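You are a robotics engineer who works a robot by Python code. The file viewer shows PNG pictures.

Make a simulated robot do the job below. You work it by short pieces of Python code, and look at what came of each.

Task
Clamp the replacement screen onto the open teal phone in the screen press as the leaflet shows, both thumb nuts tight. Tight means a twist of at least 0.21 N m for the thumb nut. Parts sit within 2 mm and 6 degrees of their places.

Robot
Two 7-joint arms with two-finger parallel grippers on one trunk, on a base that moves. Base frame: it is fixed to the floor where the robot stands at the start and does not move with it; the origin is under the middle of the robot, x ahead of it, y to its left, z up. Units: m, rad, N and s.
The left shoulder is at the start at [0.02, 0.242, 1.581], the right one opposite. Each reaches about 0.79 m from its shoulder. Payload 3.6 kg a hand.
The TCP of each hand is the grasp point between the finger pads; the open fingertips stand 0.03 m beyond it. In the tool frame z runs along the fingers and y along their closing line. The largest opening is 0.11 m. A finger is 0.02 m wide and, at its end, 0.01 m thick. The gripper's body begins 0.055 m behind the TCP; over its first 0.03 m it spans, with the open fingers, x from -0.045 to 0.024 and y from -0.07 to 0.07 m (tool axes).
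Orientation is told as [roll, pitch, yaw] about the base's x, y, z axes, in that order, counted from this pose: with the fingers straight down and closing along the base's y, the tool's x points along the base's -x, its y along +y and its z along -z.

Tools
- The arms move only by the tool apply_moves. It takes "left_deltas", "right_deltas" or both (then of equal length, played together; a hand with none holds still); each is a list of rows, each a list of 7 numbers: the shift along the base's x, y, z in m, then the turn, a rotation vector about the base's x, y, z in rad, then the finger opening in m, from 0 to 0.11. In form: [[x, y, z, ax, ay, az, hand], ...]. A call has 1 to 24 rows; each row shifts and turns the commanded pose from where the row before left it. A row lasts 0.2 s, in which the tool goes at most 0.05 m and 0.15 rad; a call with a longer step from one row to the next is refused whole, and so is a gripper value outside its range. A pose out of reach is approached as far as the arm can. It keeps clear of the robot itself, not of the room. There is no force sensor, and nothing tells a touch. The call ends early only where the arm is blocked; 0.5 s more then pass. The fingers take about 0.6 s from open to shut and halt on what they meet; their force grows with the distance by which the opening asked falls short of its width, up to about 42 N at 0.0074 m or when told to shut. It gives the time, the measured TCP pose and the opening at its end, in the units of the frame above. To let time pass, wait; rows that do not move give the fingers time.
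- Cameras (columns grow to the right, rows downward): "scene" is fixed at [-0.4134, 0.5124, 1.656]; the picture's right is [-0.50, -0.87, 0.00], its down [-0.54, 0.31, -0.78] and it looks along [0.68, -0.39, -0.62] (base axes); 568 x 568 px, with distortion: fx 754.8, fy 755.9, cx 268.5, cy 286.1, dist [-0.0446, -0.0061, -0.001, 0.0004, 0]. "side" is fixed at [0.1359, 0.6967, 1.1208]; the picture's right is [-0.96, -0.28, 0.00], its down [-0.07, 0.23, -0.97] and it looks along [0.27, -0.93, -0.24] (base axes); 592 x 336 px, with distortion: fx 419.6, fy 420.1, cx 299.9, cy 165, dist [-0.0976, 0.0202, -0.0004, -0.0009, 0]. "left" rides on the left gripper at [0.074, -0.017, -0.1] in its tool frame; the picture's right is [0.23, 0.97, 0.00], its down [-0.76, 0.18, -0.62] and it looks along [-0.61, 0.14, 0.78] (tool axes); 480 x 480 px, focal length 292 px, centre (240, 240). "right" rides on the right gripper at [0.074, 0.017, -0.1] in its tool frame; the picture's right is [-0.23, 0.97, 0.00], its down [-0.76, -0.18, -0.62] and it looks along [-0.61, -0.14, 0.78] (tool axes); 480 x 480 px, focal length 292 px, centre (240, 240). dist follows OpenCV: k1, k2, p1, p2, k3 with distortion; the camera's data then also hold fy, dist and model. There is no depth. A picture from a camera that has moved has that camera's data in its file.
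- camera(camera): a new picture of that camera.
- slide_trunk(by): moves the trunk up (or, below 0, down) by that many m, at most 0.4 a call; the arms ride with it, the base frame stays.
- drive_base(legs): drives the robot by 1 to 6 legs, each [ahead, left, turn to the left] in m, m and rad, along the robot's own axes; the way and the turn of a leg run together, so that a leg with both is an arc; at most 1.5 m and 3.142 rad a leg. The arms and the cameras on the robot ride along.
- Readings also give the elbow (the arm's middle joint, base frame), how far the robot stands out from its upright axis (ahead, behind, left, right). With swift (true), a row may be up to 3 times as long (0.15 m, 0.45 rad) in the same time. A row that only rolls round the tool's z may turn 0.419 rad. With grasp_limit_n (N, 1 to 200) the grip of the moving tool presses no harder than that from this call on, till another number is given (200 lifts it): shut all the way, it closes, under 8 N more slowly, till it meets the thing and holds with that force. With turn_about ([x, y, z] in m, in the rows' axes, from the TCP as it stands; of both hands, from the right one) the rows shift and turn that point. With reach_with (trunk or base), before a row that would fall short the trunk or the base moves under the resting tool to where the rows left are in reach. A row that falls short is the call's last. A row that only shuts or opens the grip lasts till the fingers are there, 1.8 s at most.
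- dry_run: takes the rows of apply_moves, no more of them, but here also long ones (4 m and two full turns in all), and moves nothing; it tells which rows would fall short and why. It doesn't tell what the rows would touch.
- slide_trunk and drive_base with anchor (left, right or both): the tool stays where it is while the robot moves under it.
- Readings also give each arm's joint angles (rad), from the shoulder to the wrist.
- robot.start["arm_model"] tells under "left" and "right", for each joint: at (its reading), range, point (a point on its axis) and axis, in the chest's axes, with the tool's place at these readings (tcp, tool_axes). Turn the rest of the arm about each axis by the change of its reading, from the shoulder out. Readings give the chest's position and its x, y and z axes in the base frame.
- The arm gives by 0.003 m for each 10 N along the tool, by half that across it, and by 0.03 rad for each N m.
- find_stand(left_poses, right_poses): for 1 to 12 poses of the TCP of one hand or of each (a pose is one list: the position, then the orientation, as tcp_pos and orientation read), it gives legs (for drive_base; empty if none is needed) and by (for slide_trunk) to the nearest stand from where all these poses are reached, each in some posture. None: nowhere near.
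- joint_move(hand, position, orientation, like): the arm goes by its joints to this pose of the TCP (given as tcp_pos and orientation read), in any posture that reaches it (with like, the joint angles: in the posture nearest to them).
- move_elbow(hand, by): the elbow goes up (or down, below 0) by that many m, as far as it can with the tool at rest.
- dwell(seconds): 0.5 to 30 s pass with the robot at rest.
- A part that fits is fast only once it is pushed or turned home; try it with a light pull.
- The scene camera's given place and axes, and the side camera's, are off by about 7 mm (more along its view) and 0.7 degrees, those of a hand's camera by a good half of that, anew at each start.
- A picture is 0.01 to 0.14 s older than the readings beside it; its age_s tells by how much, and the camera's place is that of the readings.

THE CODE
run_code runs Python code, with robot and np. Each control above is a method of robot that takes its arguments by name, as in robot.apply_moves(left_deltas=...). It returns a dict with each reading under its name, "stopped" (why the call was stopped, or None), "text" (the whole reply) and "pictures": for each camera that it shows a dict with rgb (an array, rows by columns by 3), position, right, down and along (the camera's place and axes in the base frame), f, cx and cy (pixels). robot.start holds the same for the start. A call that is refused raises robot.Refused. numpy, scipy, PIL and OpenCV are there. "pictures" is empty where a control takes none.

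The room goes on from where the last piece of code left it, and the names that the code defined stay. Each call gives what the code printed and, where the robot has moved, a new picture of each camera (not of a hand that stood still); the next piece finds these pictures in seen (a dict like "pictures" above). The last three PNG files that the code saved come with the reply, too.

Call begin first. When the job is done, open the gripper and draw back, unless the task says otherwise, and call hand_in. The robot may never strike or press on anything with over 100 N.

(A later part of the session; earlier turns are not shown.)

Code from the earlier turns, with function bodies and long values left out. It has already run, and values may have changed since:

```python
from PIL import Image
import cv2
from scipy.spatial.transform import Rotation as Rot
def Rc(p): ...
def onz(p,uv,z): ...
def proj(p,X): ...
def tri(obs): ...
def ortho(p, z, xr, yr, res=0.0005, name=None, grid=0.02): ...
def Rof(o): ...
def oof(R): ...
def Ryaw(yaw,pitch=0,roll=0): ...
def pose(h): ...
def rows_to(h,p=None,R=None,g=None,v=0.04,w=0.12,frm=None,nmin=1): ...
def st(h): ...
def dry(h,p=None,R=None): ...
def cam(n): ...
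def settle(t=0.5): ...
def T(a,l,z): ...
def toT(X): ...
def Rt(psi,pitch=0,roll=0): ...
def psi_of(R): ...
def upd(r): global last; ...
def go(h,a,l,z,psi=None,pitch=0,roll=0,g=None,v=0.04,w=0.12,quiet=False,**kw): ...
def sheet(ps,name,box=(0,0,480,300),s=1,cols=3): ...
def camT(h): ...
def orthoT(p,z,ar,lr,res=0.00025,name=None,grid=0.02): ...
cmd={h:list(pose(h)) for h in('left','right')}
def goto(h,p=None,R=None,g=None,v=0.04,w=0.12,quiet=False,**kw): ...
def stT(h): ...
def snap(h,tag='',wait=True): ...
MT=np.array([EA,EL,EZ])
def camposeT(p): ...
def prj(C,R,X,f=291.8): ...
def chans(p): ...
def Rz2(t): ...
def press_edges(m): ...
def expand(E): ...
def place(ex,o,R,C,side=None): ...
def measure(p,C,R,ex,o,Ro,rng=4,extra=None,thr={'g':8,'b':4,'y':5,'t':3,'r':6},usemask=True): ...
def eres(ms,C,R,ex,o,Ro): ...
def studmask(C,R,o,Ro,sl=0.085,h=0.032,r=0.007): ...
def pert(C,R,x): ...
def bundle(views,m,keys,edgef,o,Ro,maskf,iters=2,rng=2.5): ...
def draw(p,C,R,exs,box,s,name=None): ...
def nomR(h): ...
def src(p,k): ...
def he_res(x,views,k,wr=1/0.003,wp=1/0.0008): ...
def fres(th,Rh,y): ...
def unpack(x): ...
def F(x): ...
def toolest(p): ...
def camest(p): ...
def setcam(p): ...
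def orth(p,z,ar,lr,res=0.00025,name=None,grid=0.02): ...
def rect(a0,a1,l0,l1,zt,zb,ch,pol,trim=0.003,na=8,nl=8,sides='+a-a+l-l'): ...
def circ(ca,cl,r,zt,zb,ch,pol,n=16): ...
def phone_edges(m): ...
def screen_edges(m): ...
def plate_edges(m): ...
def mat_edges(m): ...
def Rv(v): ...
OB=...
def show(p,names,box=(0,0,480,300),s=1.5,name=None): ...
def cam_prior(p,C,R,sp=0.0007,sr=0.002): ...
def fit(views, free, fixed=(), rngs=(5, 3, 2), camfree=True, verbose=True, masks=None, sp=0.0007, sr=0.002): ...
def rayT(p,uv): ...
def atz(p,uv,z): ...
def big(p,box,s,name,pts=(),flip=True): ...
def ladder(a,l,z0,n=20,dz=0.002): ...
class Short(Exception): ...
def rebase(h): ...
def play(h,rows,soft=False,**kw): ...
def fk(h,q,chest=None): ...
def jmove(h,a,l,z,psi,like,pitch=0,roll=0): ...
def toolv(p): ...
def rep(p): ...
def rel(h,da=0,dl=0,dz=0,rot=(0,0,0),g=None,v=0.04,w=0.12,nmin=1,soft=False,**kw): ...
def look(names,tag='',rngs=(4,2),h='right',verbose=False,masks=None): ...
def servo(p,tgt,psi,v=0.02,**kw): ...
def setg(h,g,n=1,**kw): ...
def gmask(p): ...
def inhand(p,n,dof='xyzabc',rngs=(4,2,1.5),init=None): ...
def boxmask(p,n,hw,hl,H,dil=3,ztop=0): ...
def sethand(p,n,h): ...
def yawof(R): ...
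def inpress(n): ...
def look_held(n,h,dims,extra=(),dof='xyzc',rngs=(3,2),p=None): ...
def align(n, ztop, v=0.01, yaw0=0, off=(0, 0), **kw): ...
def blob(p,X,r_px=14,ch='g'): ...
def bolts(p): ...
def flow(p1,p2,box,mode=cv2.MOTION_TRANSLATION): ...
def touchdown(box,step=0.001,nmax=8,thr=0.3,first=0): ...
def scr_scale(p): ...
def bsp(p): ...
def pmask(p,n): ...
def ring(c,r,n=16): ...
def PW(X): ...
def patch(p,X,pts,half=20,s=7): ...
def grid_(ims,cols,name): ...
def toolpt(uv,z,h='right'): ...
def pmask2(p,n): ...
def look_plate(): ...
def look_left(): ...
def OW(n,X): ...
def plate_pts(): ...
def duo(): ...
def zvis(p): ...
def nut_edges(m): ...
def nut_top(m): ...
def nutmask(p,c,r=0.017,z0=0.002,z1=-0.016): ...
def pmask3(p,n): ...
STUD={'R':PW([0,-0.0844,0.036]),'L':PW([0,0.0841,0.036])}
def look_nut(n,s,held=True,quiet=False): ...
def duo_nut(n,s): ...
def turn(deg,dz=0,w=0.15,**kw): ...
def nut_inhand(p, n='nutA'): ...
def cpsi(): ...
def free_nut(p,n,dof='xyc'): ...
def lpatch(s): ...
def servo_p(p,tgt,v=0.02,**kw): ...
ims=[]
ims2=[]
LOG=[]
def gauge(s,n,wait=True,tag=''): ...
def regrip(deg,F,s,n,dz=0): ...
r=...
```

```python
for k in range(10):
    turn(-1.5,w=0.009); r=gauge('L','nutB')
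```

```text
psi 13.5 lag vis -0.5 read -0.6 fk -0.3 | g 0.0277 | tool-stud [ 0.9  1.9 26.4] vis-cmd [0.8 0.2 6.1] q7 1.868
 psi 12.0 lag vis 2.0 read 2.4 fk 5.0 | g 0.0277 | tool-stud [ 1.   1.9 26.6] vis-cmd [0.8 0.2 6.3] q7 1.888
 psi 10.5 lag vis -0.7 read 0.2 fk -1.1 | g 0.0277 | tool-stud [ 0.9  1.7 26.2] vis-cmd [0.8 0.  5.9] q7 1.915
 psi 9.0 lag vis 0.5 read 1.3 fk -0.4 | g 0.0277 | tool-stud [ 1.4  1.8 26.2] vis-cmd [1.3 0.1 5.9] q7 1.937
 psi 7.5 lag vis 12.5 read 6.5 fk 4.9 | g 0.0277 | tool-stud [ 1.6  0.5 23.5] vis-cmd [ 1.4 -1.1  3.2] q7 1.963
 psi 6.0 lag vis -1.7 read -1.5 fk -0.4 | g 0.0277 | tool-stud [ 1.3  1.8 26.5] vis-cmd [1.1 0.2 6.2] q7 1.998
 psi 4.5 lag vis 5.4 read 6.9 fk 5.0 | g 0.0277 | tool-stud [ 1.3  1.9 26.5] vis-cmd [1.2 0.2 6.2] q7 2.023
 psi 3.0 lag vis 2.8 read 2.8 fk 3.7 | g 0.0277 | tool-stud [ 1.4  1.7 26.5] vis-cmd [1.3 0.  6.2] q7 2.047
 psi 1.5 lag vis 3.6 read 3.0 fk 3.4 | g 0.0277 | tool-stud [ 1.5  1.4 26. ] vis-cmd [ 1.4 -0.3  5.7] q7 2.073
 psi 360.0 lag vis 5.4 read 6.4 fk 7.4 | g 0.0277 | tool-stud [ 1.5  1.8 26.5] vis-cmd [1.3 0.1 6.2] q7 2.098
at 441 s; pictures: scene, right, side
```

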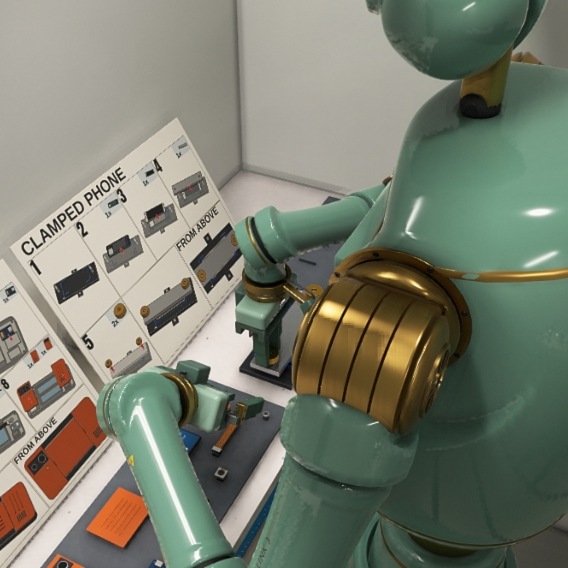

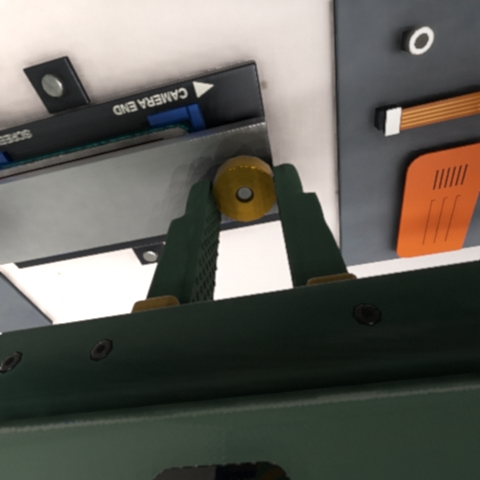

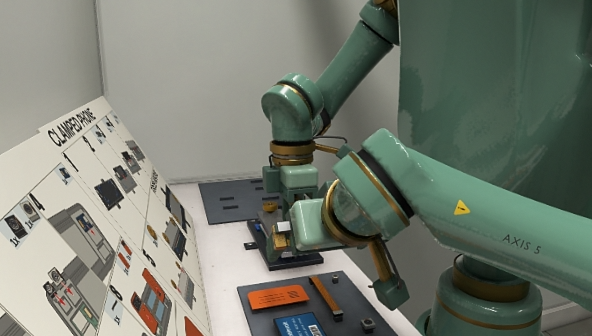

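```python
def rgauge(tag='',wait=True,pic=False):
    if wait: settle()
    p=snap('right','g',False)
    rd=Rot.from_matrix(toolest(p)[1]@(MT@p['cR']).T).as_rotvec()[2]*1000
    fe=Rot.from_matrix(fk('right',p['q'],p['chest'])[1]@(MT@p['cR']).T).as_rotvec()[2]*1000
    t=toolest(p)[0]
    rec=dict(psi=cpsi()%360,rd=rd,fk=fe,g=p['g'],q7=p['q'][6],p=setcam(p),t=t); LOG.append(rec)
    print(tag,'psi %.1f lag read %.1f fk %.1f | g %.4f |'%(rec['psi'],rd,fe,p['g']),'tool',t,'read-cmd',((t-MT@p['cp'])*1000).round(1),'q7',rec['q7'])
    return rec
def run(total,step,F,gmax=0.0281):
    done=0
    while done<total-1e-6:
        turn(-step,dz=-0.00125*step/360,w=0.07,grasp_limit_n=F); done+=step; r=rgauge()
        if r['g']>gmax: print('gave way after',done); return done,True
    return done,False
print(run(45,9,4))
```

```text
psi 351.0 lag read 1.0 fk -0.8 | g 0.0277 | tool [ 0.3246 -0.0943  0.8711] read-cmd [ 1.8 -2.1  4. ] q7 2.264
 psi 342.0 lag read -1.2 fk -1.7 | g 0.0277 | tool [ 0.3252 -0.0943  0.8708] read-cmd [ 2.5 -2.2  3.7] q7 2.421
 psi 333.0 lag read 3.8 fk 2.1 | g 0.0277 | tool [ 0.3244 -0.0952  0.8707] read-cmd [ 1.7 -3.1  3.6] q7 2.571
 psi 324.0 lag read 4.7 fk 5.2 | g 0.0277 | tool [ 0.3244 -0.096   0.8706] read-cmd [ 1.6 -3.8  3.5] q7 2.726
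 psi 315.0 lag read -0.2 fk -0.7 | g 0.0277 | tool [ 0.3238 -0.0953  0.8704] read-cmd [ 1.  -3.1  3.3] q7 2.883
(45, False)
at 448 s; pictures: scene, right, side
```

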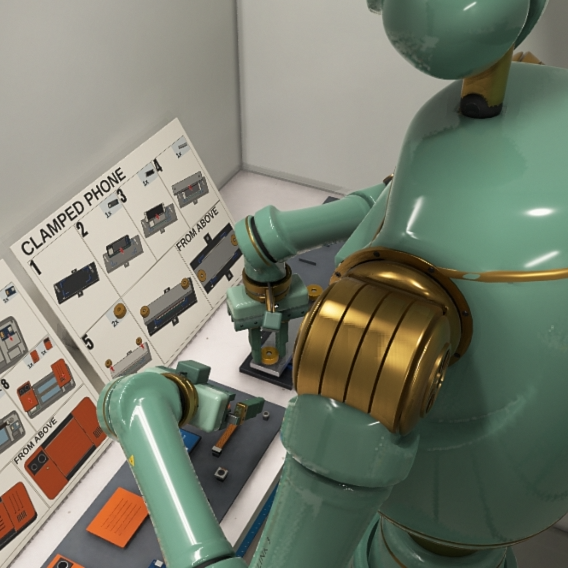

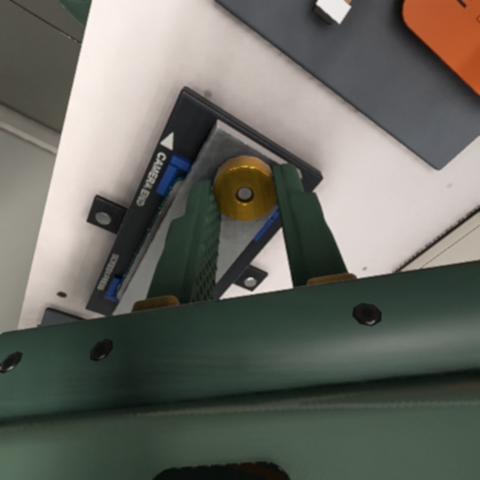

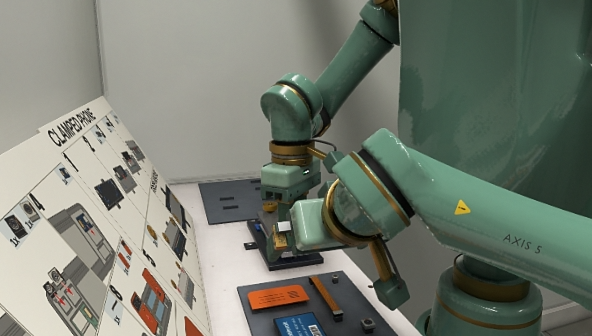

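```python
setg('right',0.040)
turn(135); settle(); r=rgauge('open')
OB['nutB']['o']=STUD['L']+[0,0,0.002]
p=look_nut('nutB','L',held=False,quiet=True); q=look_left()
a=orth(p,STUD['L'][2]+0.002,(STUD['L'][0]-0.02,STUD['L'][0]+0.02),(STUD['L'][1]-0.02,STUD['L'][1]+0.02),0.04/720,grid=0.01)
b=patch(q,STUD['L']+[0,0,-0.005],[],30,12)[::-1,::-1]
Image.fromarray(np.hstack([a[:720,:720],b])).save('a.png')
```

```text
grip 0.0395
open psi 90.0 lag read -1.5 fk -2.0 | g 0.0395 | tool [ 0.3249 -0.0932  0.8709] read-cmd [ 2.1 -1.   3.9] q7 0.527
tool-stud mm [ 2.31  1.09 23.97] psi 89.87 tilt [-0.0022  0.0002] vis-cmd [ 2.2 -0.6  3.8] [ 0.  2. -2.] | nut-stud [0. 0. 2.] q7 0.527 g 0.0395
at 453 s; pictures: scene, right, side, a.png
```

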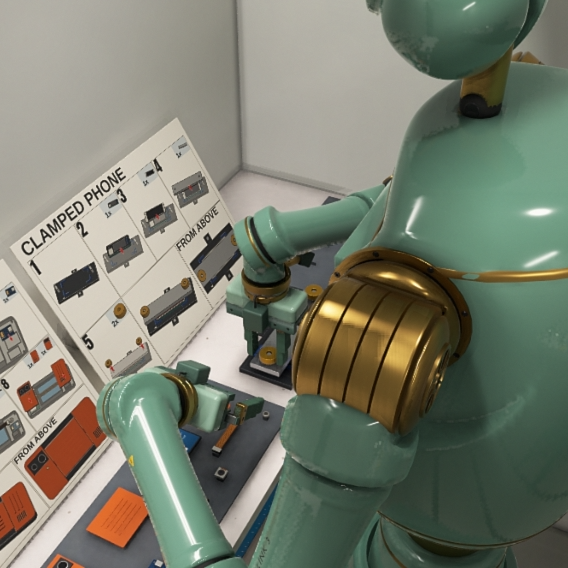

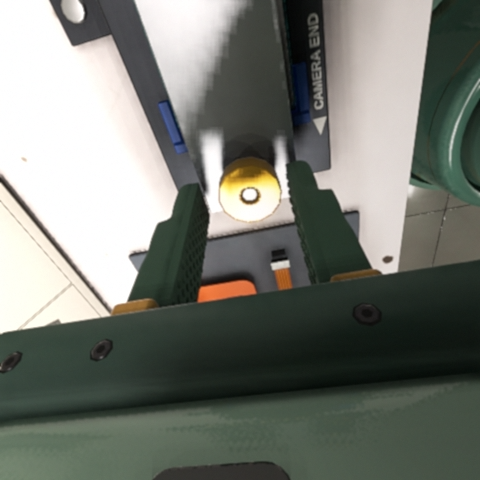

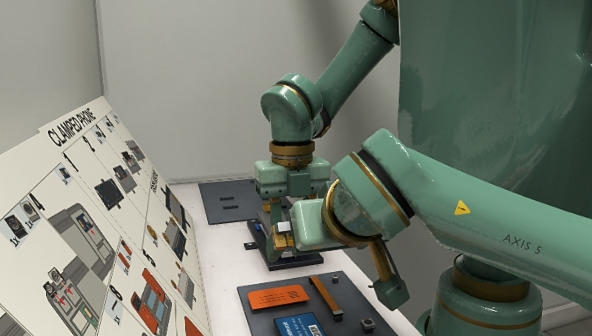

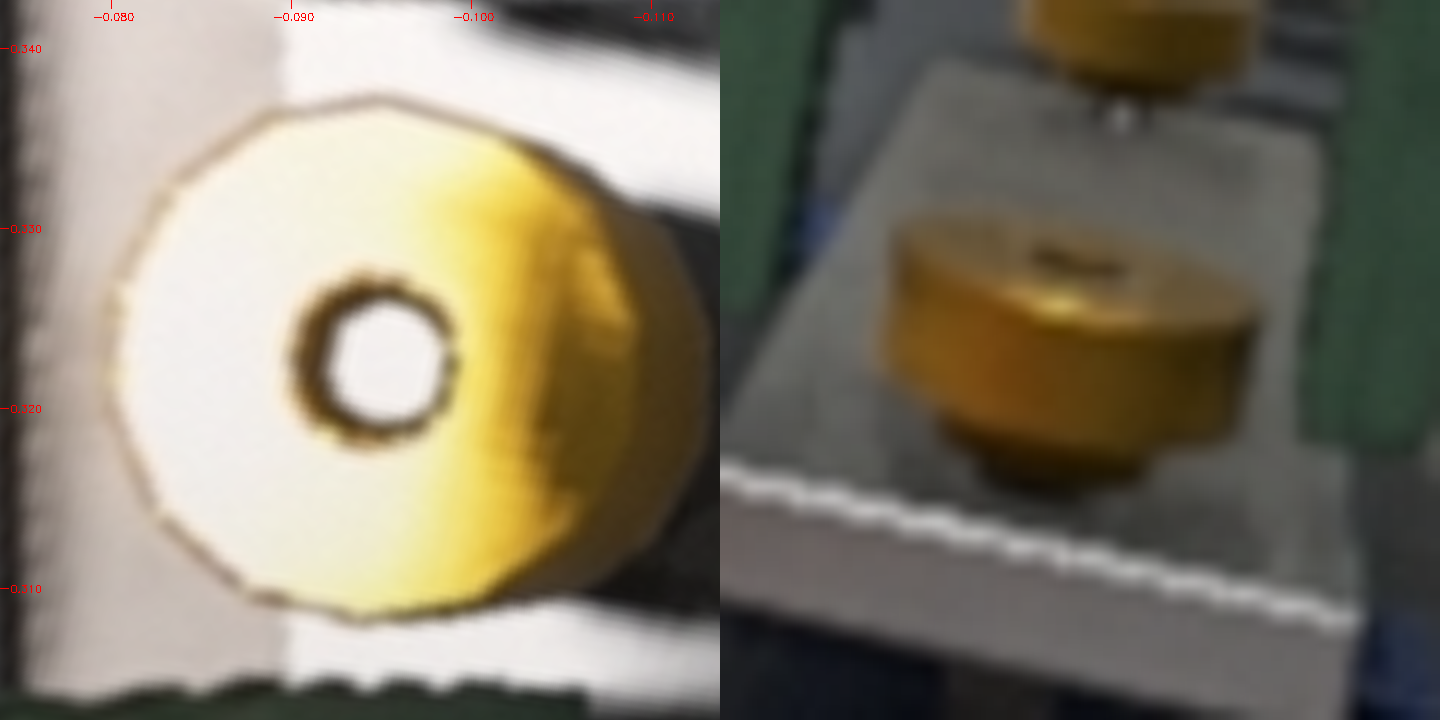

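```python
rel('right',da=-0.0019,dl=-0.001,dz=-0.0022)
turn(90);turn(90); r=rgauge('open')
setg('right',0.0,grasp_limit_n=4); r=rgauge('shut')
print(run(315,15,4))
grid_([cv2.resize(show(LOG[-1]['p'],[],(205,155,290,240),4.2),(357,357)),lpatch('L')],2,'a.png')
```

```text
open psi 270.0 lag read -1.9 fk -2.9 | g 0.0395 | tool [ 0.3228 -0.0941  0.8675] read-cmd [ 2.  -0.9  2.7] q7 -2.621
grip 0.0276
shut psi 270.0 lag read -2.4 fk -2.3 | g 0.0276 | tool [ 0.3232 -0.0948  0.8684] read-cmd [ 2.4 -1.7  3.6] q7 -2.623
 psi 255.0 lag read 3.2 fk 3.9 | g 0.0276 | tool [ 0.3234 -0.0941  0.8673] read-cmd [ 2.6 -1.   2.5] q7 -2.367
 psi 240.0 lag read 2.0 fk 2.7 | g 0.0276 | tool [ 0.3227 -0.0949  0.8682] read-cmd [ 1.8 -1.8  3.5] q7 -2.098
 psi 225.0 lag read 4.8 fk 4.4 | g 0.0276 | tool [ 0.3231 -0.0948  0.8691] read-cmd [ 2.2 -1.6  4.4] q7 -1.84
 psi 210.0 lag read -0.5 fk 0.3 | g 0.0276 | tool [ 0.3226 -0.0944  0.8692] read-cmd [ 1.7 -1.3  4.5] q7 -1.569
 psi 195.0 lag read 4.0 fk 3.8 | g 0.0276 | tool [ 0.3214 -0.0945  0.868 ] read-cmd [ 0.5 -1.3  3.4] q7 -1.312
 psi 180.0 lag read 0.8 fk 1.0 | g 0.0276 | tool [ 0.3214 -0.094   0.8679] read-cmd [ 0.5 -0.8  3.3] q7 -1.052
 psi 165.0 lag read 2.4 fk 1.4 | g 0.0276 | tool [ 0.3212 -0.0939  0.8678] read-cmd [ 0.3 -0.8  3.3] q7 -0.787
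 psi 150.0 lag read 5.8 fk 5.7 | g 0.0276 | tool [ 0.3215 -0.0937  0.8676] read-cmd [ 0.6 -0.6  3.2] q7 -0.536
 psi 135.0 lag read 3.9 fk 4.2 | g 0.0276 | tool [ 0.322  -0.0938  0.8681] read-cmd [ 1.2 -0.7  3.7] q7 -0.269
 psi 120.0 lag read 2.5 fk 2.8 | g 0.0276 | tool [ 0.3216 -0.0937  0.8675] read-cmd [ 0.7 -0.5  3.2] q7 -0.01
 psi 105.0 lag read -1.0 fk -2.9 | g 0.0276 | tool [ 0.322  -0.0939  0.8679] read-cmd [ 1.1 -0.7  3.6] q7 0.257
 psi 90.0 lag read -2.6 fk -1.0 | g 0.0276 | tool [ 0.3221 -0.0942  0.8681] read-cmd [ 1.3 -1.   3.9] q7 0.52
 psi 75.0 lag read 1.6 fk 3.1 | g 0.0276 | tool [ 0.322  -0.0946  0.8681] read-cmd [ 1.1 -1.4  3.9] q7 0.771
 psi 60.0 lag read 1.8 fk 0.2 | g 0.0276 | tool [ 0.3217 -0.0943  0.8681] read-cmd [ 0.9 -1.1  4. ] q7 1.038
 psi 45.0 lag read 3.9 fk 4.6 | g 0.0276 | tool [ 0.3213 -0.0941  0.8676] read-cmd [ 0.4 -1.   3.5] q7 1.297
 psi 30.0 lag read 3.3 fk 4.2 | g 0.0276 | tool [ 0.3216 -0.0941  0.8682] read-cmd [ 0.8 -0.9  4.2] q7 1.56
 psi 15.0 lag read 2.0 fk 2.2 | g 0.0276 | tool [ 0.3215 -0.0939  0.868 ] read-cmd [ 0.6 -0.7  4.1] q7 1.824
 psi 360.0 lag read 2.2 fk 0.5 | g 0.0276 | tool [ 0.3219 -0.0938  0.8683] read-cmd [ 1.  -0.6  4.4] q7 2.089
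 psi 345.0 lag read 2.4 fk 2.5 | g 0.0276 | tool [ 0.3228 -0.0932  0.868 ] read-cmd [1.9 0.  4.1] q7 2.351
 psi 330.0 lag read -0.2 fk -0.4 | g 0.0276 | tool [ 0.323  -0.0937  0.869 ] read-cmd [ 2.1 -0.5  5.2] q7 2.609
 psi 315.0 lag read 3.5 fk 3.9 | g 0.0276 | tool [ 0.3226 -0.0939  0.8685] read-cmd [ 1.7 -0.8  4.7] q7 2.878
(315, False)
at 495 s; pictures: scene, right, side, a.png
```

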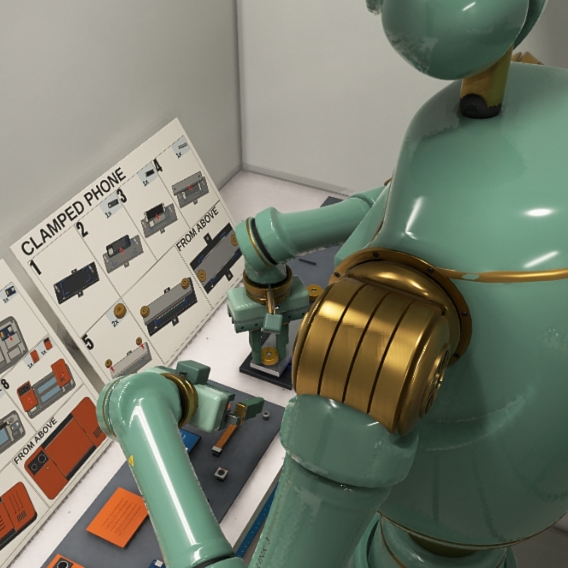

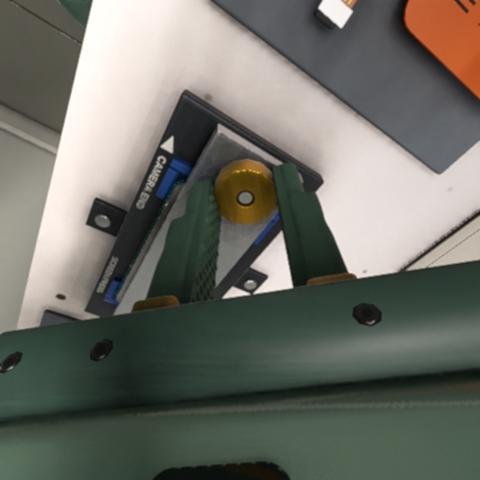

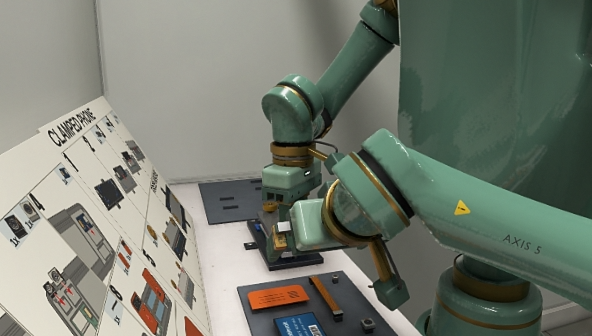

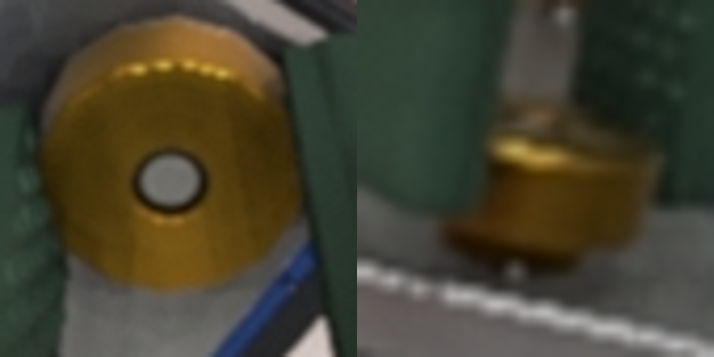

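```python
setg('right',0.040)
turn(135); r=rgauge('open')
OB['nutB']['o']=STUD['L']+[0,0,0.0005]
p=look_nut('nutB','L',held=False,quiet=True); q=look_left(); LB2=q
def nutview(p,q,s,h):
    a=orth(p,STUD[s][2]+h,(STUD[s][0]-0.02,STUD[s][0]+0.02),(STUD[s][1]-0.02,STUD[s][1]+0.02),0.04/720,grid=0.01)
    b=patch(q,STUD[s]+[0,0,-0.005],[],30,12)[::-1,::-1]
    Image.fromarray(np.hstack([a[:720,:720],b])).save('a.png')
nutview(p,q,'L',0.0005)
```

```text
grip 0.0396
open psi 90.0 lag read -1.1 fk -0.6 | g 0.0396 | tool [ 0.3219 -0.0938  0.868 ] read-cmd [ 1.  -0.6  4.2] q7 0.513
tool-stud mm [ 0.38  0.35 21.51] psi 89.88 tilt [-0.0017  0.0014] vis-cmd [ 2.1 -0.3  4.7] [ 1.  2. -2.] | nut-stud [0.  0.  0.5] q7 0.513 g 0.0396
at 501 s; pictures: scene, right, side, a.png
```

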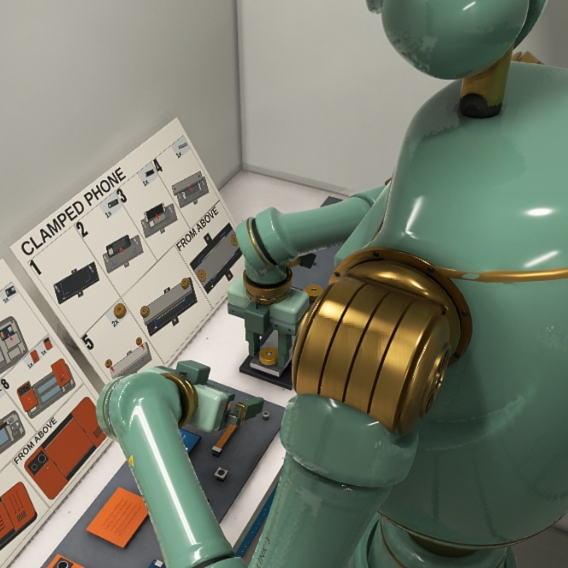

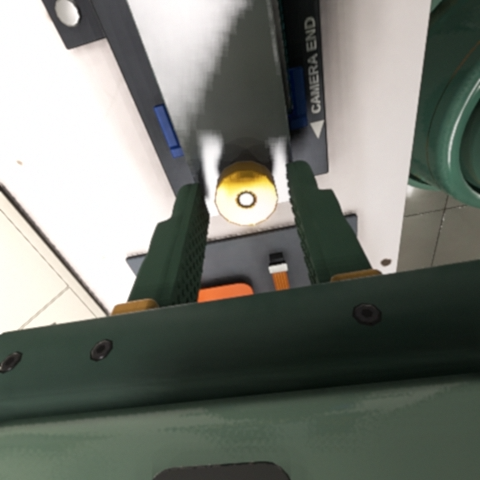

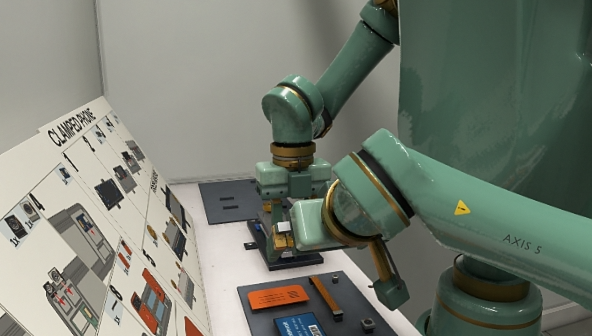

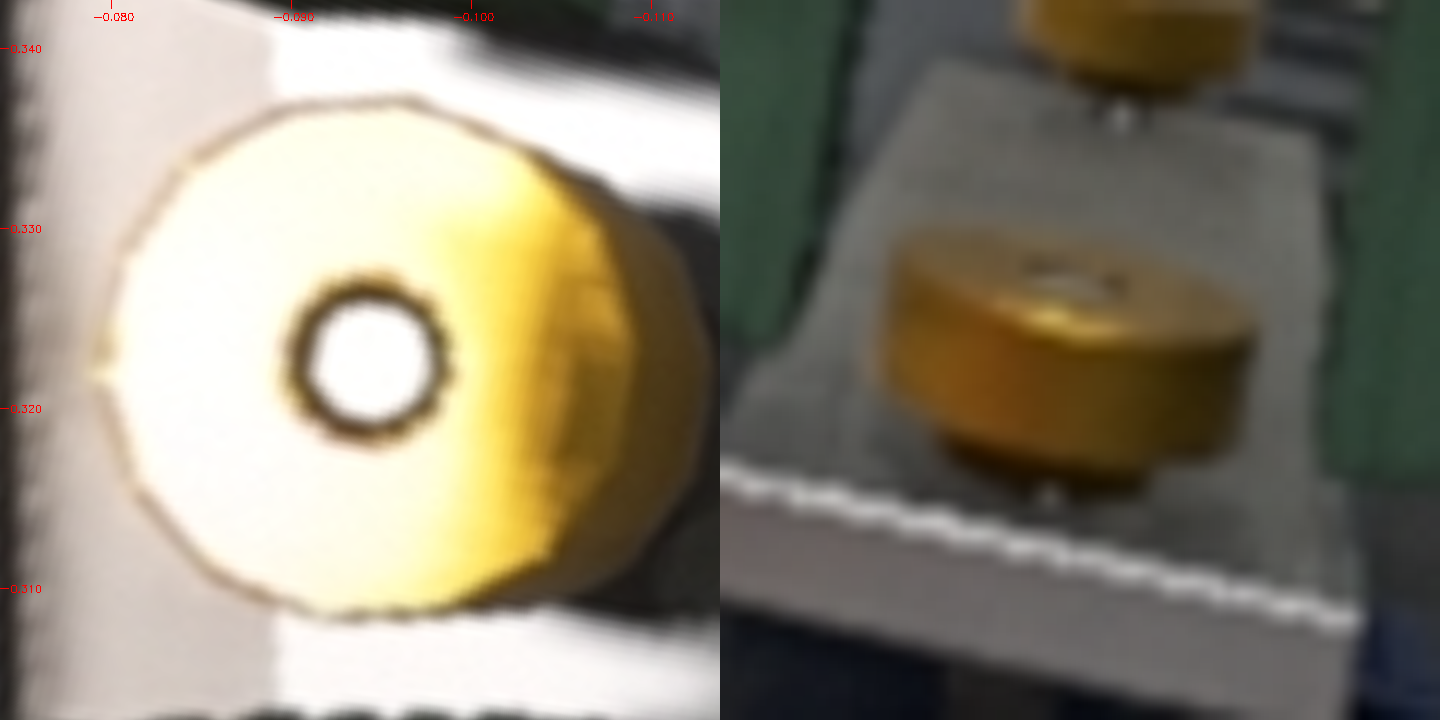

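```python
TURNS={'A':440,'B':855}
t,_=toolv(p); cmd['right'][0]=MT.T@t
rel('right',dz=0.03,v=0.015)
go('right',0.324,-0.2621,0.898,180,v=0.03,quiet=True)
go('right',0.324,-0.2621,0.885,180,v=0.01,quiet=True)
OB['nutA']['o']=STUD['R']+[0,0,0.002]
p=look_nut('nutA','R',held=False,quiet=True)
servo_p(p,STUD['R']+[0,0,0.0222],v=0.005)
p=look_nut('nutA','R',held=False,quiet=True)
servo_p(p,STUD['R']+[0,0,0.0222],v=0.005)
turn(45); r=rgauge('open')
setg('right',0.0,grasp_limit_n=4); r=rgauge('shut')
dn,gw=run(300,30,4); TURNS['A']+=dn
grid_([cv2.resize(show(LOG[-1]['p'],[],(205,155,290,240),4.2),(357,357)),lpatch('R')],2,'a.png')
```

```text
tool-stud mm [-2.38 -1.29 38.96] psi -180.13 tilt [-0.0041  0.0012] vis-cmd [-2.4 -1.3  0.9] [ 1.  4. -2.] | nut-stud [0. 0. 2.] q7 -1.503 g 0.0396
tool-stud mm [ 1.31 -0.22 21.91] psi -180.09 tilt [-0.0042  0.001 ] vis-cmd [-1.1 -1.5  0.6] [ 1.  4. -2.] | nut-stud [0. 0. 2.] q7 -1.566 g 0.0396
open psi 225.0 lag read 3.9 fk 3.0 | g 0.0396 | tool [ 0.3246 -0.2621  0.8688] read-cmd [-0.4 -1.5  0.2] q7 -2.358
grip 0.0275
shut psi 225.0 lag read 3.7 fk 2.7 | g 0.0275 | tool [ 0.3242 -0.262   0.8688] read-cmd [-0.8 -1.4  0.2] q7 -2.354
 psi 195.0 lag read 2.5 fk 0.9 | g 0.0275 | tool [ 0.324  -0.2622  0.8689] read-cmd [-1.1 -1.6  0.5] q7 -1.827
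 psi 165.0 lag read 3.8 fk 2.9 | g 0.0275 | tool [ 0.3244 -0.2619  0.869 ] read-cmd [-0.7 -1.3  0.7] q7 -1.311
 psi 135.0 lag read 0.1 fk 0.7 | g 0.0275 | tool [ 0.3237 -0.2622  0.8694] read-cmd [-1.4 -1.6  1.2] q7 -0.775
 psi 105.0 lag read 2.2 fk 2.2 | g 0.0275 | tool [ 0.3244 -0.2618  0.8692] read-cmd [-0.6 -1.2  1.1] q7 -0.251
 psi 75.0 lag read 4.7 fk 5.7 | g 0.0275 | tool [ 0.3245 -0.262   0.8691] read-cmd [-0.6 -1.4  1.1] q7 0.258
 psi 45.0 lag read 1.5 fk 1.5 | g 0.0275 | tool [ 0.3244 -0.2611  0.869 ] read-cmd [-0.6 -0.5  1.1] q7 0.798
 psi 15.0 lag read -0.8 fk 0.9 | g 0.0275 | tool [ 0.3247 -0.2615  0.8687] read-cmd [-0.3 -0.9  0.9] q7 1.304
 psi 345.0 lag read 2.4 fk 2.6 | g 0.0275 | tool [ 0.3245 -0.2611  0.8691] read-cmd [-0.6 -0.5  1.4] q7 1.834
 psi 315.0 lag read 2.2 fk 2.7 | g 0.0275 | tool [ 0.3245 -0.2616  0.8686] read-cmd [-0.6 -1.   1. ] q7 2.356
 psi 285.0 lag read -0.4 fk 1.1 | g 0.0275 | tool [ 0.3242 -0.2619  0.8697] read-cmd [-0.9 -1.3  2.2] q7 2.885
at 536 s; pictures: scene, right, side, a.png
```

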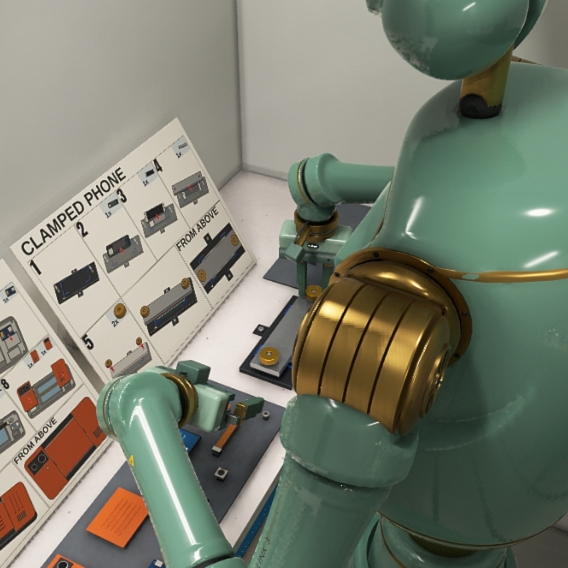

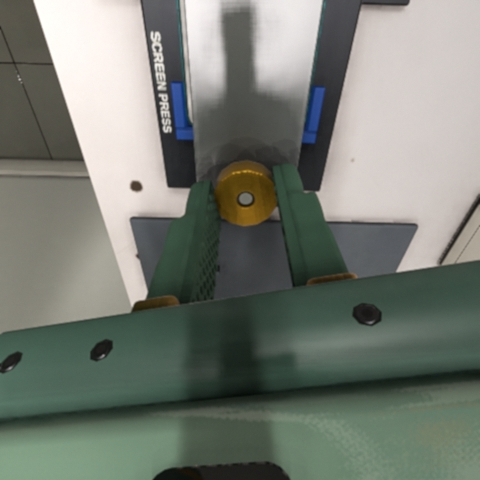

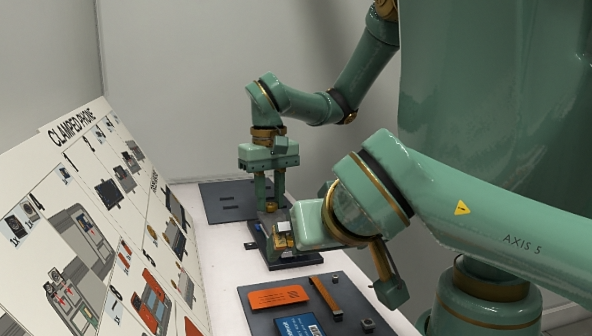

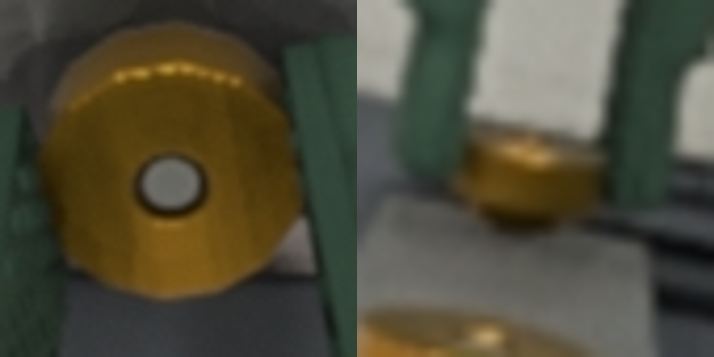

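```python
setg('right',0.040)
turn(157.5,dz=-0.0003);turn(157.5); r=rgauge('open')
setg('right',0.0,grasp_limit_n=4); r=rgauge('shut')
qref=look_left(); ue=prj(qref['C'],qref['R'],OW('plate',[0,0.099,0])).astype(int); EB=(ue[0]-20,ue[1]-4,ue[0]+20,ue[1]+12)
ub=prj(qref['C'],qref['R'],PW([0,0.099,-0.008])).astype(int); BB=(ub[0]-52,ub[1]-16,ub[0]+52,ub[1]+14)
def lift():
    q=snap('left','obs',False); a=flow(qref,q,EB); b=flow(qref,q,BB); return (a-b)[1]
def run2(total,step,F,gmax=0.028,lmax=0.2,watch=True):
    done=0
    while done<total-1e-6:
        turn(-step,dz=-0.00125*step/360,w=0.07,grasp_limit_n=F); done+=step; r=rgauge(); lf=lift() if watch else 0; print('      plate end px %.2f'%lf)
        if r['g']>gmax or abs(lf)>lmax: print('stop after',done); return done,True
    return done,False
print(lift())
dn,gw=run2(315,15,4); TURNS['A']+=dn; print(TURNS)
grid_([cv2.resize(show(LOG[-1]['p'],[],(205,155,290,240),4.2),(357,357)),lpatch('R'),lpatch('L')],3,'a.png')
```

```text
grip 0.0396
open psi 240.0 lag read -1.9 fk -1.0 | g 0.0396 | tool [ 0.324  -0.2616  0.8689] read-cmd [-1.1 -1.   1.7] q7 -2.606
grip 0.0272
shut psi 240.0 lag read -0.1 fk -0.1 | g 0.0275 | tool [ 0.323  -0.2614  0.8683] read-cmd [-2.1 -0.8  1.1] q7 -2.616
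0.0347900390625
 psi 225.0 lag read 2.1 fk 0.7 | g 0.0273 | tool [ 0.3237 -0.2622  0.8688] read-cmd [-1.4 -1.6  1.6] q7 -2.356
      plate end px 0.05
 psi 210.0 lag read 3.9 fk 3.5 | g 0.0273 | tool [ 0.3235 -0.2622  0.8686] read-cmd [-1.6 -1.6  1.5] q7 -2.098
      plate end px 0.06
 psi 195.0 lag read 5.2 fk 2.9 | g 0.0273 | tool [ 0.3245 -0.2621  0.8684] read-cmd [-0.6 -1.6  1.4] q7 -1.836
      plate end px 0.10
 psi 180.0 lag read 2.0 fk 1.2 | g 0.0273 | tool [ 0.324  -0.2626  0.869 ] read-cmd [-1.  -2.   2.1] q7 -1.569
      plate end px 0.09
 psi 165.0 lag read 3.7 fk 3.4 | g 0.0273 | tool [ 0.3242 -0.2621  0.869 ] read-cmd [-0.9 -1.5  2.1] q7 -1.307
      plate end px 0.12
 psi 150.0 lag read 4.8 fk 2.4 | g 0.0273 | tool [ 0.324  -0.2617  0.8684] read-cmd [-1.1 -1.1  1.5] q7 -1.047
      plate end px 0.11
 psi 135.0 lag read 6.2 fk 5.6 | g 0.0273 | tool [ 0.3234 -0.2622  0.8695] read-cmd [-1.7 -1.6  2.7] q7 -0.78
      plate end px 0.02
 psi 120.0 lag read 4.1 fk 3.9 | g 0.0273 | tool [ 0.3248 -0.2626  0.8681] read-cmd [-0.3 -2.   1.3] q7 -0.522
      plate end px 0.06
 psi 105.0 lag read 2.9 fk 2.1 | g 0.0273 | tool [ 0.3243 -0.2623  0.8686] read-cmd [-0.8 -1.7  1.9] q7 -0.248
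      plate end px 0.19
 psi 90.0 lag read 3.7 fk 2.0 | g 0.0273 | tool [ 0.324  -0.2623  0.8689] read-cmd [-1.1 -1.7  2.2] q7 -0.002
      plate end px 0.19
 psi 75.0 lag read 6.6 fk 6.0 | g 0.0273 | tool [ 0.3244 -0.2622  0.8678] read-cmd [-0.7 -1.6  1.1] q7 0.26
      plate end px 0.03
 psi 60.0 lag read 0.6 fk 0.7 | g 0.0273 | tool [ 0.3246 -0.2626  0.8689] read-cmd [-0.5 -2.   2.3] q7 0.527
      plate end px 0.06
 psi 45.0 lag read 2.9 fk 5.7 | g 0.0273 | tool [ 0.3249 -0.2617  0.869 ] read-cmd [-0.2 -1.1  2.5] q7 0.785
      plate end px -0.02
 psi 30.0 lag read 4.0 fk 4.1 | g 0.0273 | tool [ 0.3244 -0.2624  0.8681] read-cmd [-0.7 -1.8  1.6] q7 1.049
      plate end px 0.08
 psi 15.0 lag read 1.5 fk 3.3 | g 0.0273 | tool [ 0.3244 -0.2619  0.8678] read-cmd [-0.6 -1.3  1.4] q7 1.312
      plate end px 0.11
 psi 360.0 lag read 3.9 fk 4.4 | g 0.0273 | tool [ 0.3248 -0.2626  0.8688] read-cmd [-0.2 -2.   2.5] q7 1.567
      plate end px 0.15
 psi 345.0 lag read 4.5 fk 6.2 | g 0.0273 | tool [ 0.3244 -0.2621  0.8685] read-cmd [-0.7 -1.5  2.2] q7 1.829
      plate end px 0.06
 psi 330.0 lag read 5.2 fk 5.2 | g 0.0273 | tool [ 0.3246 -0.2623  0.8684] read-cmd [-0.5 -1.7  2.1] q7 2.086
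      plate end px 0.04
 psi 315.0 lag read 5.0 fk 3.5 | g 0.0273 | tool [ 0.3242 -0.2624  0.8685] read-cmd [-0.9 -1.8  2.3] q7 2.346
      plate end px -0.04
 psi 300.0 lag read 3.8 fk 4.2 | g 0.0273 | tool [ 0.3247 -0.2623  0.8689] read-cmd [-0.4 -1.7  2.8] q7 2.618
      plate end px 0.03
 psi 285.0 lag read -0.1 fk -0.6 | g 0.0273 | tool [ 0.3246 -0.2624  0.8684] read-cmd [-0.4 -1.8  2.3] q7 2.883
      plate end px 0.04
{'A': 1055, 'B': 855}
at 582 s; pictures: scene, side, a.png
```

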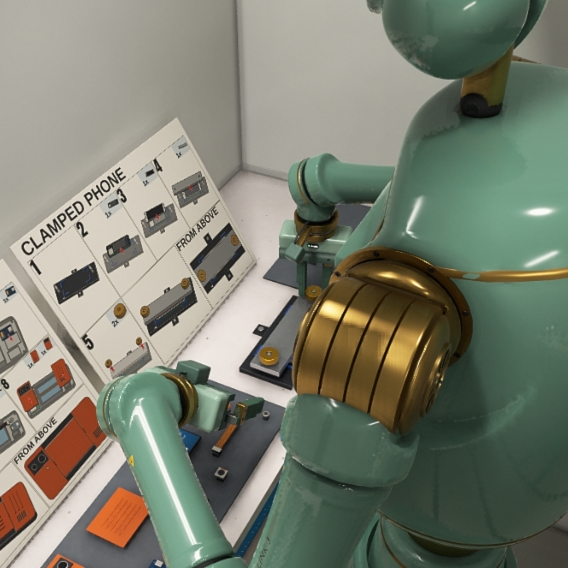

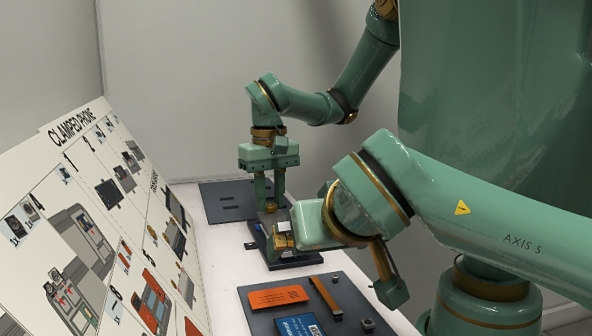

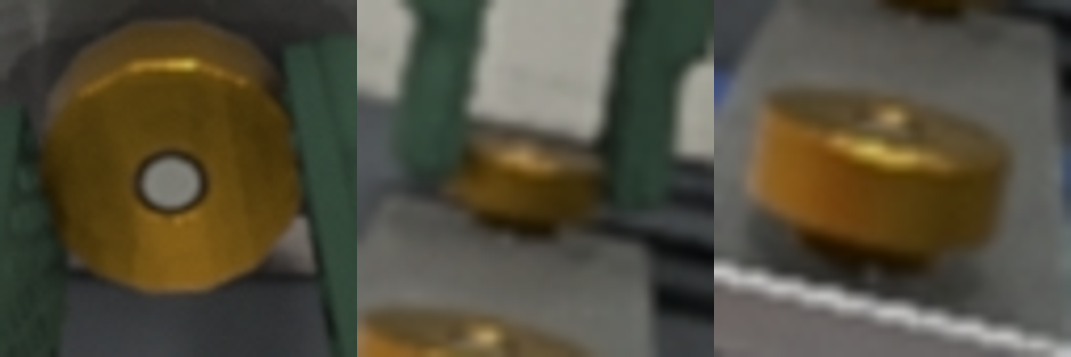

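```python
setg('right',0.040)
turn(157.5,dz=-0.001);turn(157.5); r=rgauge('open')
setg('right',0.0,grasp_limit_n=4); r=rgauge('shut')
dn,gw=run2(315,15,4,gmax=0.0279,lmax=0.3); TURNS['A']+=dn; print(TURNS)
grid_([cv2.resize(show(LOG[-1]['p'],[],(205,155,290,240),4.2),(357,357)),lpatch('R'),lpatch('L')],3,'a.png')
```

```text
grip 0.0396
open psi 240.0 lag read 2.8 fk 3.6 | g 0.0396 | tool [ 0.3242 -0.263   0.8671] read-cmd [-0.9 -2.4  2. ] q7 -2.613
grip 0.0277
shut psi 240.0 lag read 2.9 fk 2.1 | g 0.0277 | tool [ 0.3237 -0.2627  0.867 ] read-cmd [-1.4 -2.1  1.9] q7 -2.615
 psi 225.0 lag read 7.0 fk 7.6 | g 0.0277 | tool [ 0.3238 -0.2624  0.8671] read-cmd [-1.3 -1.8  2.1] q7 -2.353
      plate end px 0.11
 psi 210.0 lag read 4.4 fk 4.4 | g 0.0277 | tool [ 0.3239 -0.2627  0.8674] read-cmd [-1.2 -2.1  2.4] q7 -2.086
      plate end px 0.06
 psi 195.0 lag read 3.2 fk 4.7 | g 0.0277 | tool [ 0.3241 -0.2623  0.8665] read-cmd [-1.  -1.7  1.6] q7 -1.84
      plate end px 0.08
 psi 180.0 lag read 2.6 fk 4.0 | g 0.0277 | tool [ 0.3243 -0.2626  0.8669] read-cmd [-0.7 -2.   2. ] q7 -1.573
      plate end px 0.20
 psi 165.0 lag read 4.8 fk 4.0 | g 0.0277 | tool [ 0.3239 -0.2626  0.8663] read-cmd [-1.2 -2.   1.4] q7 -1.311
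      plate end px 0.11
 psi 150.0 lag read 3.3 fk 2.5 | g 0.0277 | tool [ 0.3238 -0.2618  0.8671] read-cmd [-1.3 -1.2  2.3] q7 -1.052
      plate end px 0.00
 psi 135.0 lag read 4.0 fk 4.8 | g 0.0277 | tool [ 0.3244 -0.262   0.8665] read-cmd [-0.7 -1.4  1.8] q7 -0.791
      plate end px 0.14
 psi 120.0 lag read 0.5 fk 2.2 | g 0.0277 | tool [ 0.3242 -0.2618  0.867 ] read-cmd [-0.9 -1.3  2.3] q7 -0.525
      plate end px 0.07
 psi 105.0 lag read 3.5 fk 1.4 | g 0.0277 | tool [ 0.3245 -0.2619  0.8668] read-cmd [-0.6 -1.3  2.2] q7 -0.276
      plate end px 0.04
 psi 90.0 lag read 5.1 fk 2.9 | g 0.0277 | tool [ 0.3244 -0.2623  0.8671] read-cmd [-0.7 -1.7  2.5] q7 -0.009
      plate end px 0.06
 psi 75.0 lag read 4.2 fk 5.6 | g 0.0277 | tool [ 0.3242 -0.2621  0.8666] read-cmd [-0.9 -1.6  2.1] q7 0.253
      plate end px 0.05
 psi 60.0 lag read 1.1 fk -1.4 | g 0.0277 | tool [ 0.3246 -0.2622  0.8671] read-cmd [-0.4 -1.6  2.6] q7 0.525
      plate end px -0.01
 psi 45.0 lag read 5.2 fk 4.2 | g 0.0277 | tool [ 0.3246 -0.2619  0.8672] read-cmd [-0.4 -1.3  2.8] q7 0.778
      plate end px -0.01
 psi 30.0 lag read 4.4 fk 4.4 | g 0.0277 | tool [ 0.3248 -0.2621  0.8666] read-cmd [-0.3 -1.5  2.3] q7 1.037
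      plate end px 0.04
 psi 15.0 lag read 4.1 fk 1.4 | g 0.0277 | tool [ 0.3247 -0.2621  0.8669] read-cmd [-0.4 -1.5  2.6] q7 1.293
      plate end px 0.05
 psi 360.0 lag read 2.2 fk 1.6 | g 0.0277 | tool [ 0.3243 -0.2622  0.8669] read-cmd [-0.8 -1.7  2.7] q7 1.566
      plate end px 0.19
 psi 345.0 lag read 2.7 fk 4.1 | g 0.0277 | tool [ 0.3244 -0.262   0.867 ] read-cmd [-0.7 -1.4  2.8] q7 1.827
      plate end px 0.20
 psi 330.0 lag read 5.0 fk 4.7 | g 0.0277 | tool [ 0.3249 -0.2623  0.867 ] read-cmd [-0.2 -1.7  2.8] q7 2.089
      plate end px 0.25
 psi 315.0 lag read 5.6 fk 7.6 | g 0.0277 | tool [ 0.3252 -0.2619  0.8675] read-cmd [ 0.1 -1.4  3.4] q7 2.347
      plate end px 0.12
 psi 300.0 lag read 4.1 fk 2.0 | g 0.0277 | tool [ 0.3245 -0.2617  0.867 ] read-cmd [-0.6 -1.1  2.9] q7 2.618
      plate end px 0.15
 psi 285.0 lag read 3.4 fk 0.6 | g 0.0277 | tool [ 0.3249 -0.2626  0.867 ] read-cmd [-0.2 -2.   3. ] q7 2.875
      plate end px 0.16
{'A': 1370, 'B': 855}
at 629 s; pictures: scene, side, a.png
```

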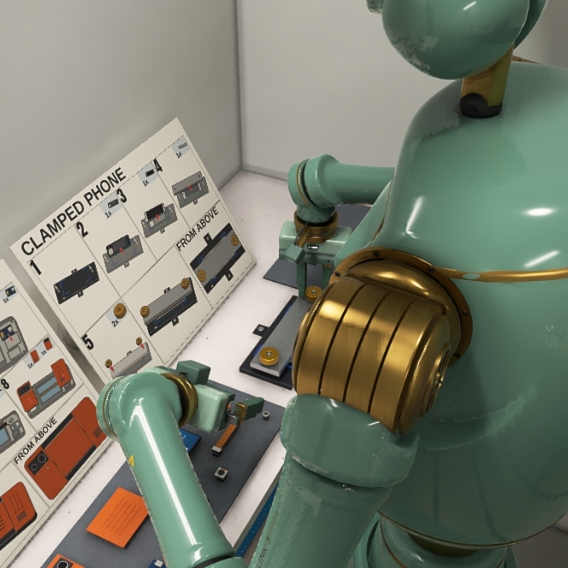

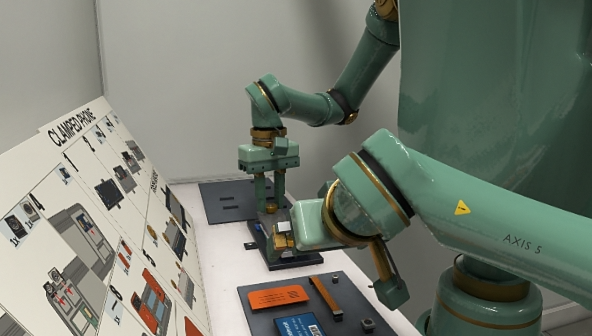

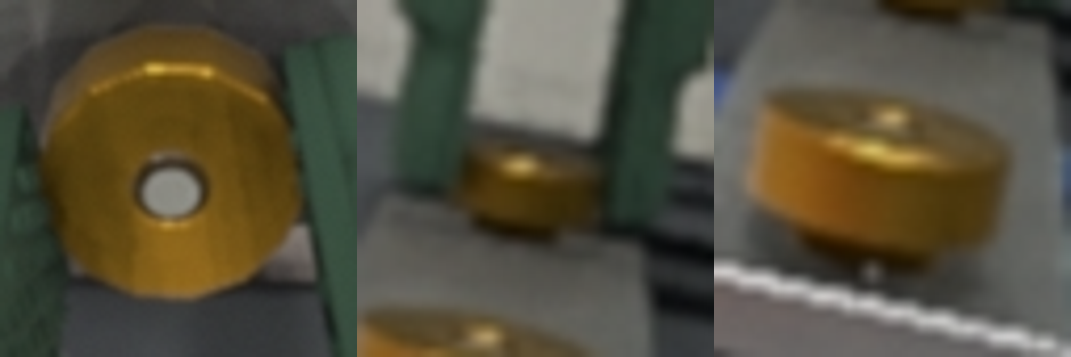

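```python
setg('right',0.040)
turn(157.5,dz=-0.0008);turn(157.5); r=rgauge('open'); print(lift())
setg('right',0.0,grasp_limit_n=4); r=rgauge('shut')
dn,gw=run2(150,7.5,4,gmax=0.0280,lmax=0.4); TURNS['A']+=dn; print(TURNS)
grid_([cv2.resize(show(LOG[-1]['p'],[],(205,155,290,240),4.2),(357,357)),lpatch('R'),lpatch('L')],3,'a.png')
```

```text
grip 0.0396
open psi 240.0 lag read 2.2 fk 3.4 | g 0.0396 | tool [ 0.3234 -0.2623  0.8679] read-cmd [-1.7 -1.7  4.7] q7 -2.616
0.08840179443359375
grip 0.0278
shut psi 240.0 lag read 3.4 fk 3.5 | g 0.0278 | tool [ 0.3233 -0.262   0.8677] read-cmd [-1.8 -1.4  4.5] q7 -2.618
 psi 232.5 lag read 0.8 fk 0.8 | g 0.0278 | tool [ 0.324  -0.2626  0.8672] read-cmd [-1.  -2.1  4. ] q7 -2.482
      plate end px 0.30
 psi 225.0 lag read 7.3 fk 6.9 | g 0.0278 | tool [ 0.3236 -0.2628  0.8672] read-cmd [-1.5 -2.2  4. ] q7 -2.353
      plate end px 0.32
 psi 217.5 lag read 4.4 fk 5.0 | g 0.0278 | tool [ 0.3231 -0.2625  0.8676] read-cmd [-2.  -1.9  4.5] q7 -2.225
      plate end px 0.36
 psi 210.0 lag read 1.4 fk -0.4 | g 0.0278 | tool [ 0.3234 -0.2627  0.8676] read-cmd [-1.7 -2.1  4.5] q7 -2.094
      plate end px 0.30
 psi 202.5 lag read 0.2 fk 0.3 | g 0.0278 | tool [ 0.3233 -0.2627  0.8674] read-cmd [-1.7 -2.2  4.3] q7 -1.962
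      plate end px 0.33
 psi 195.0 lag read 7.0 fk 7.2 | g 0.0278 | tool [ 0.3236 -0.2625  0.8674] read-cmd [-1.5 -2.   4.4] q7 -1.838
      plate end px 0.63
stop after 45.0
{'A': 1415.0, 'B': 855}
at 647 s; pictures: scene, right, side, a.png
```

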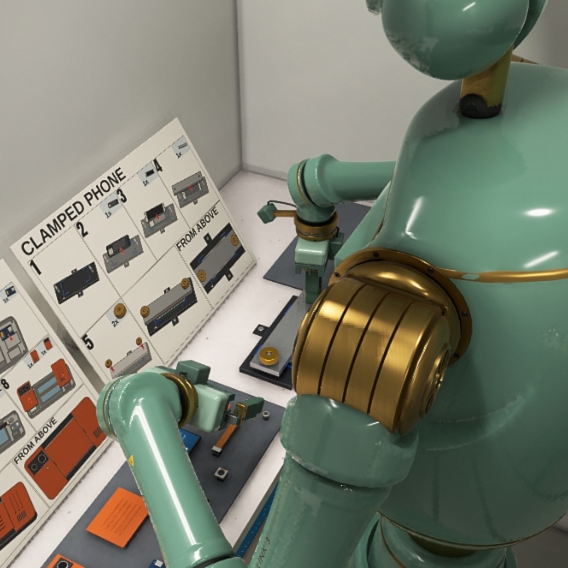

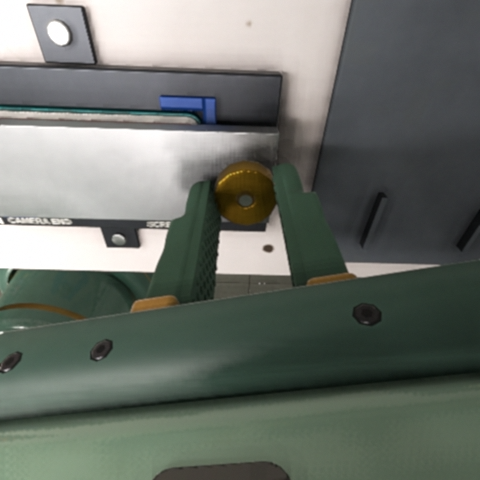

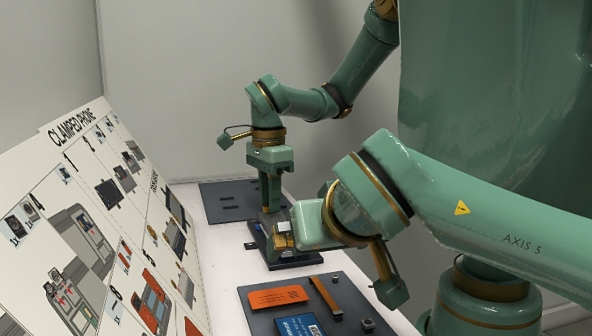

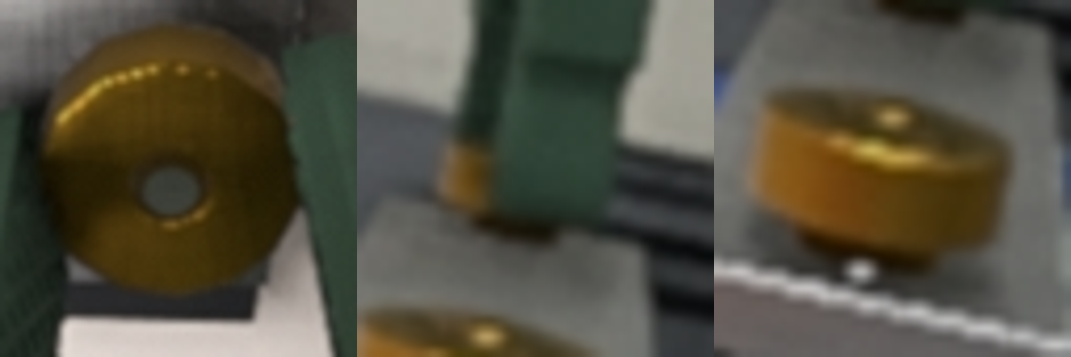

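```python
for k in range(2):
    turn(15,w=0.07); r=rgauge(); print(lift()); TURNS['A']-=15
PSI={'A':cpsi()%360}
setg('right',0.040); r=rgauge('open'); print(lift(),TURNS,PSI)
```

```text
psi 210.0 lag read -2.0 fk -2.2 | g 0.0278 | tool [ 0.3239 -0.2627  0.8677] read-cmd [-1.1 -2.1  4.7] q7 -2.098
0.27622222900390625
 psi 225.0 lag read 0.2 fk 1.1 | g 0.0278 | tool [ 0.3235 -0.263   0.8677] read-cmd [-1.5 -2.4  4.7] q7 -2.353
0.1905364990234375
grip 0.0394
open psi 225.0 lag read 0.2 fk -0.3 | g 0.0394 | tool [ 0.324  -0.2629  0.8668] read-cmd [-1.  -2.3  3.8] q7 -2.354
0.2086639404296875 {'A': 1385.0, 'B': 855} {'A': np.float64(224.99999999999352)}
at 651 s; pictures: scene, right, side
```

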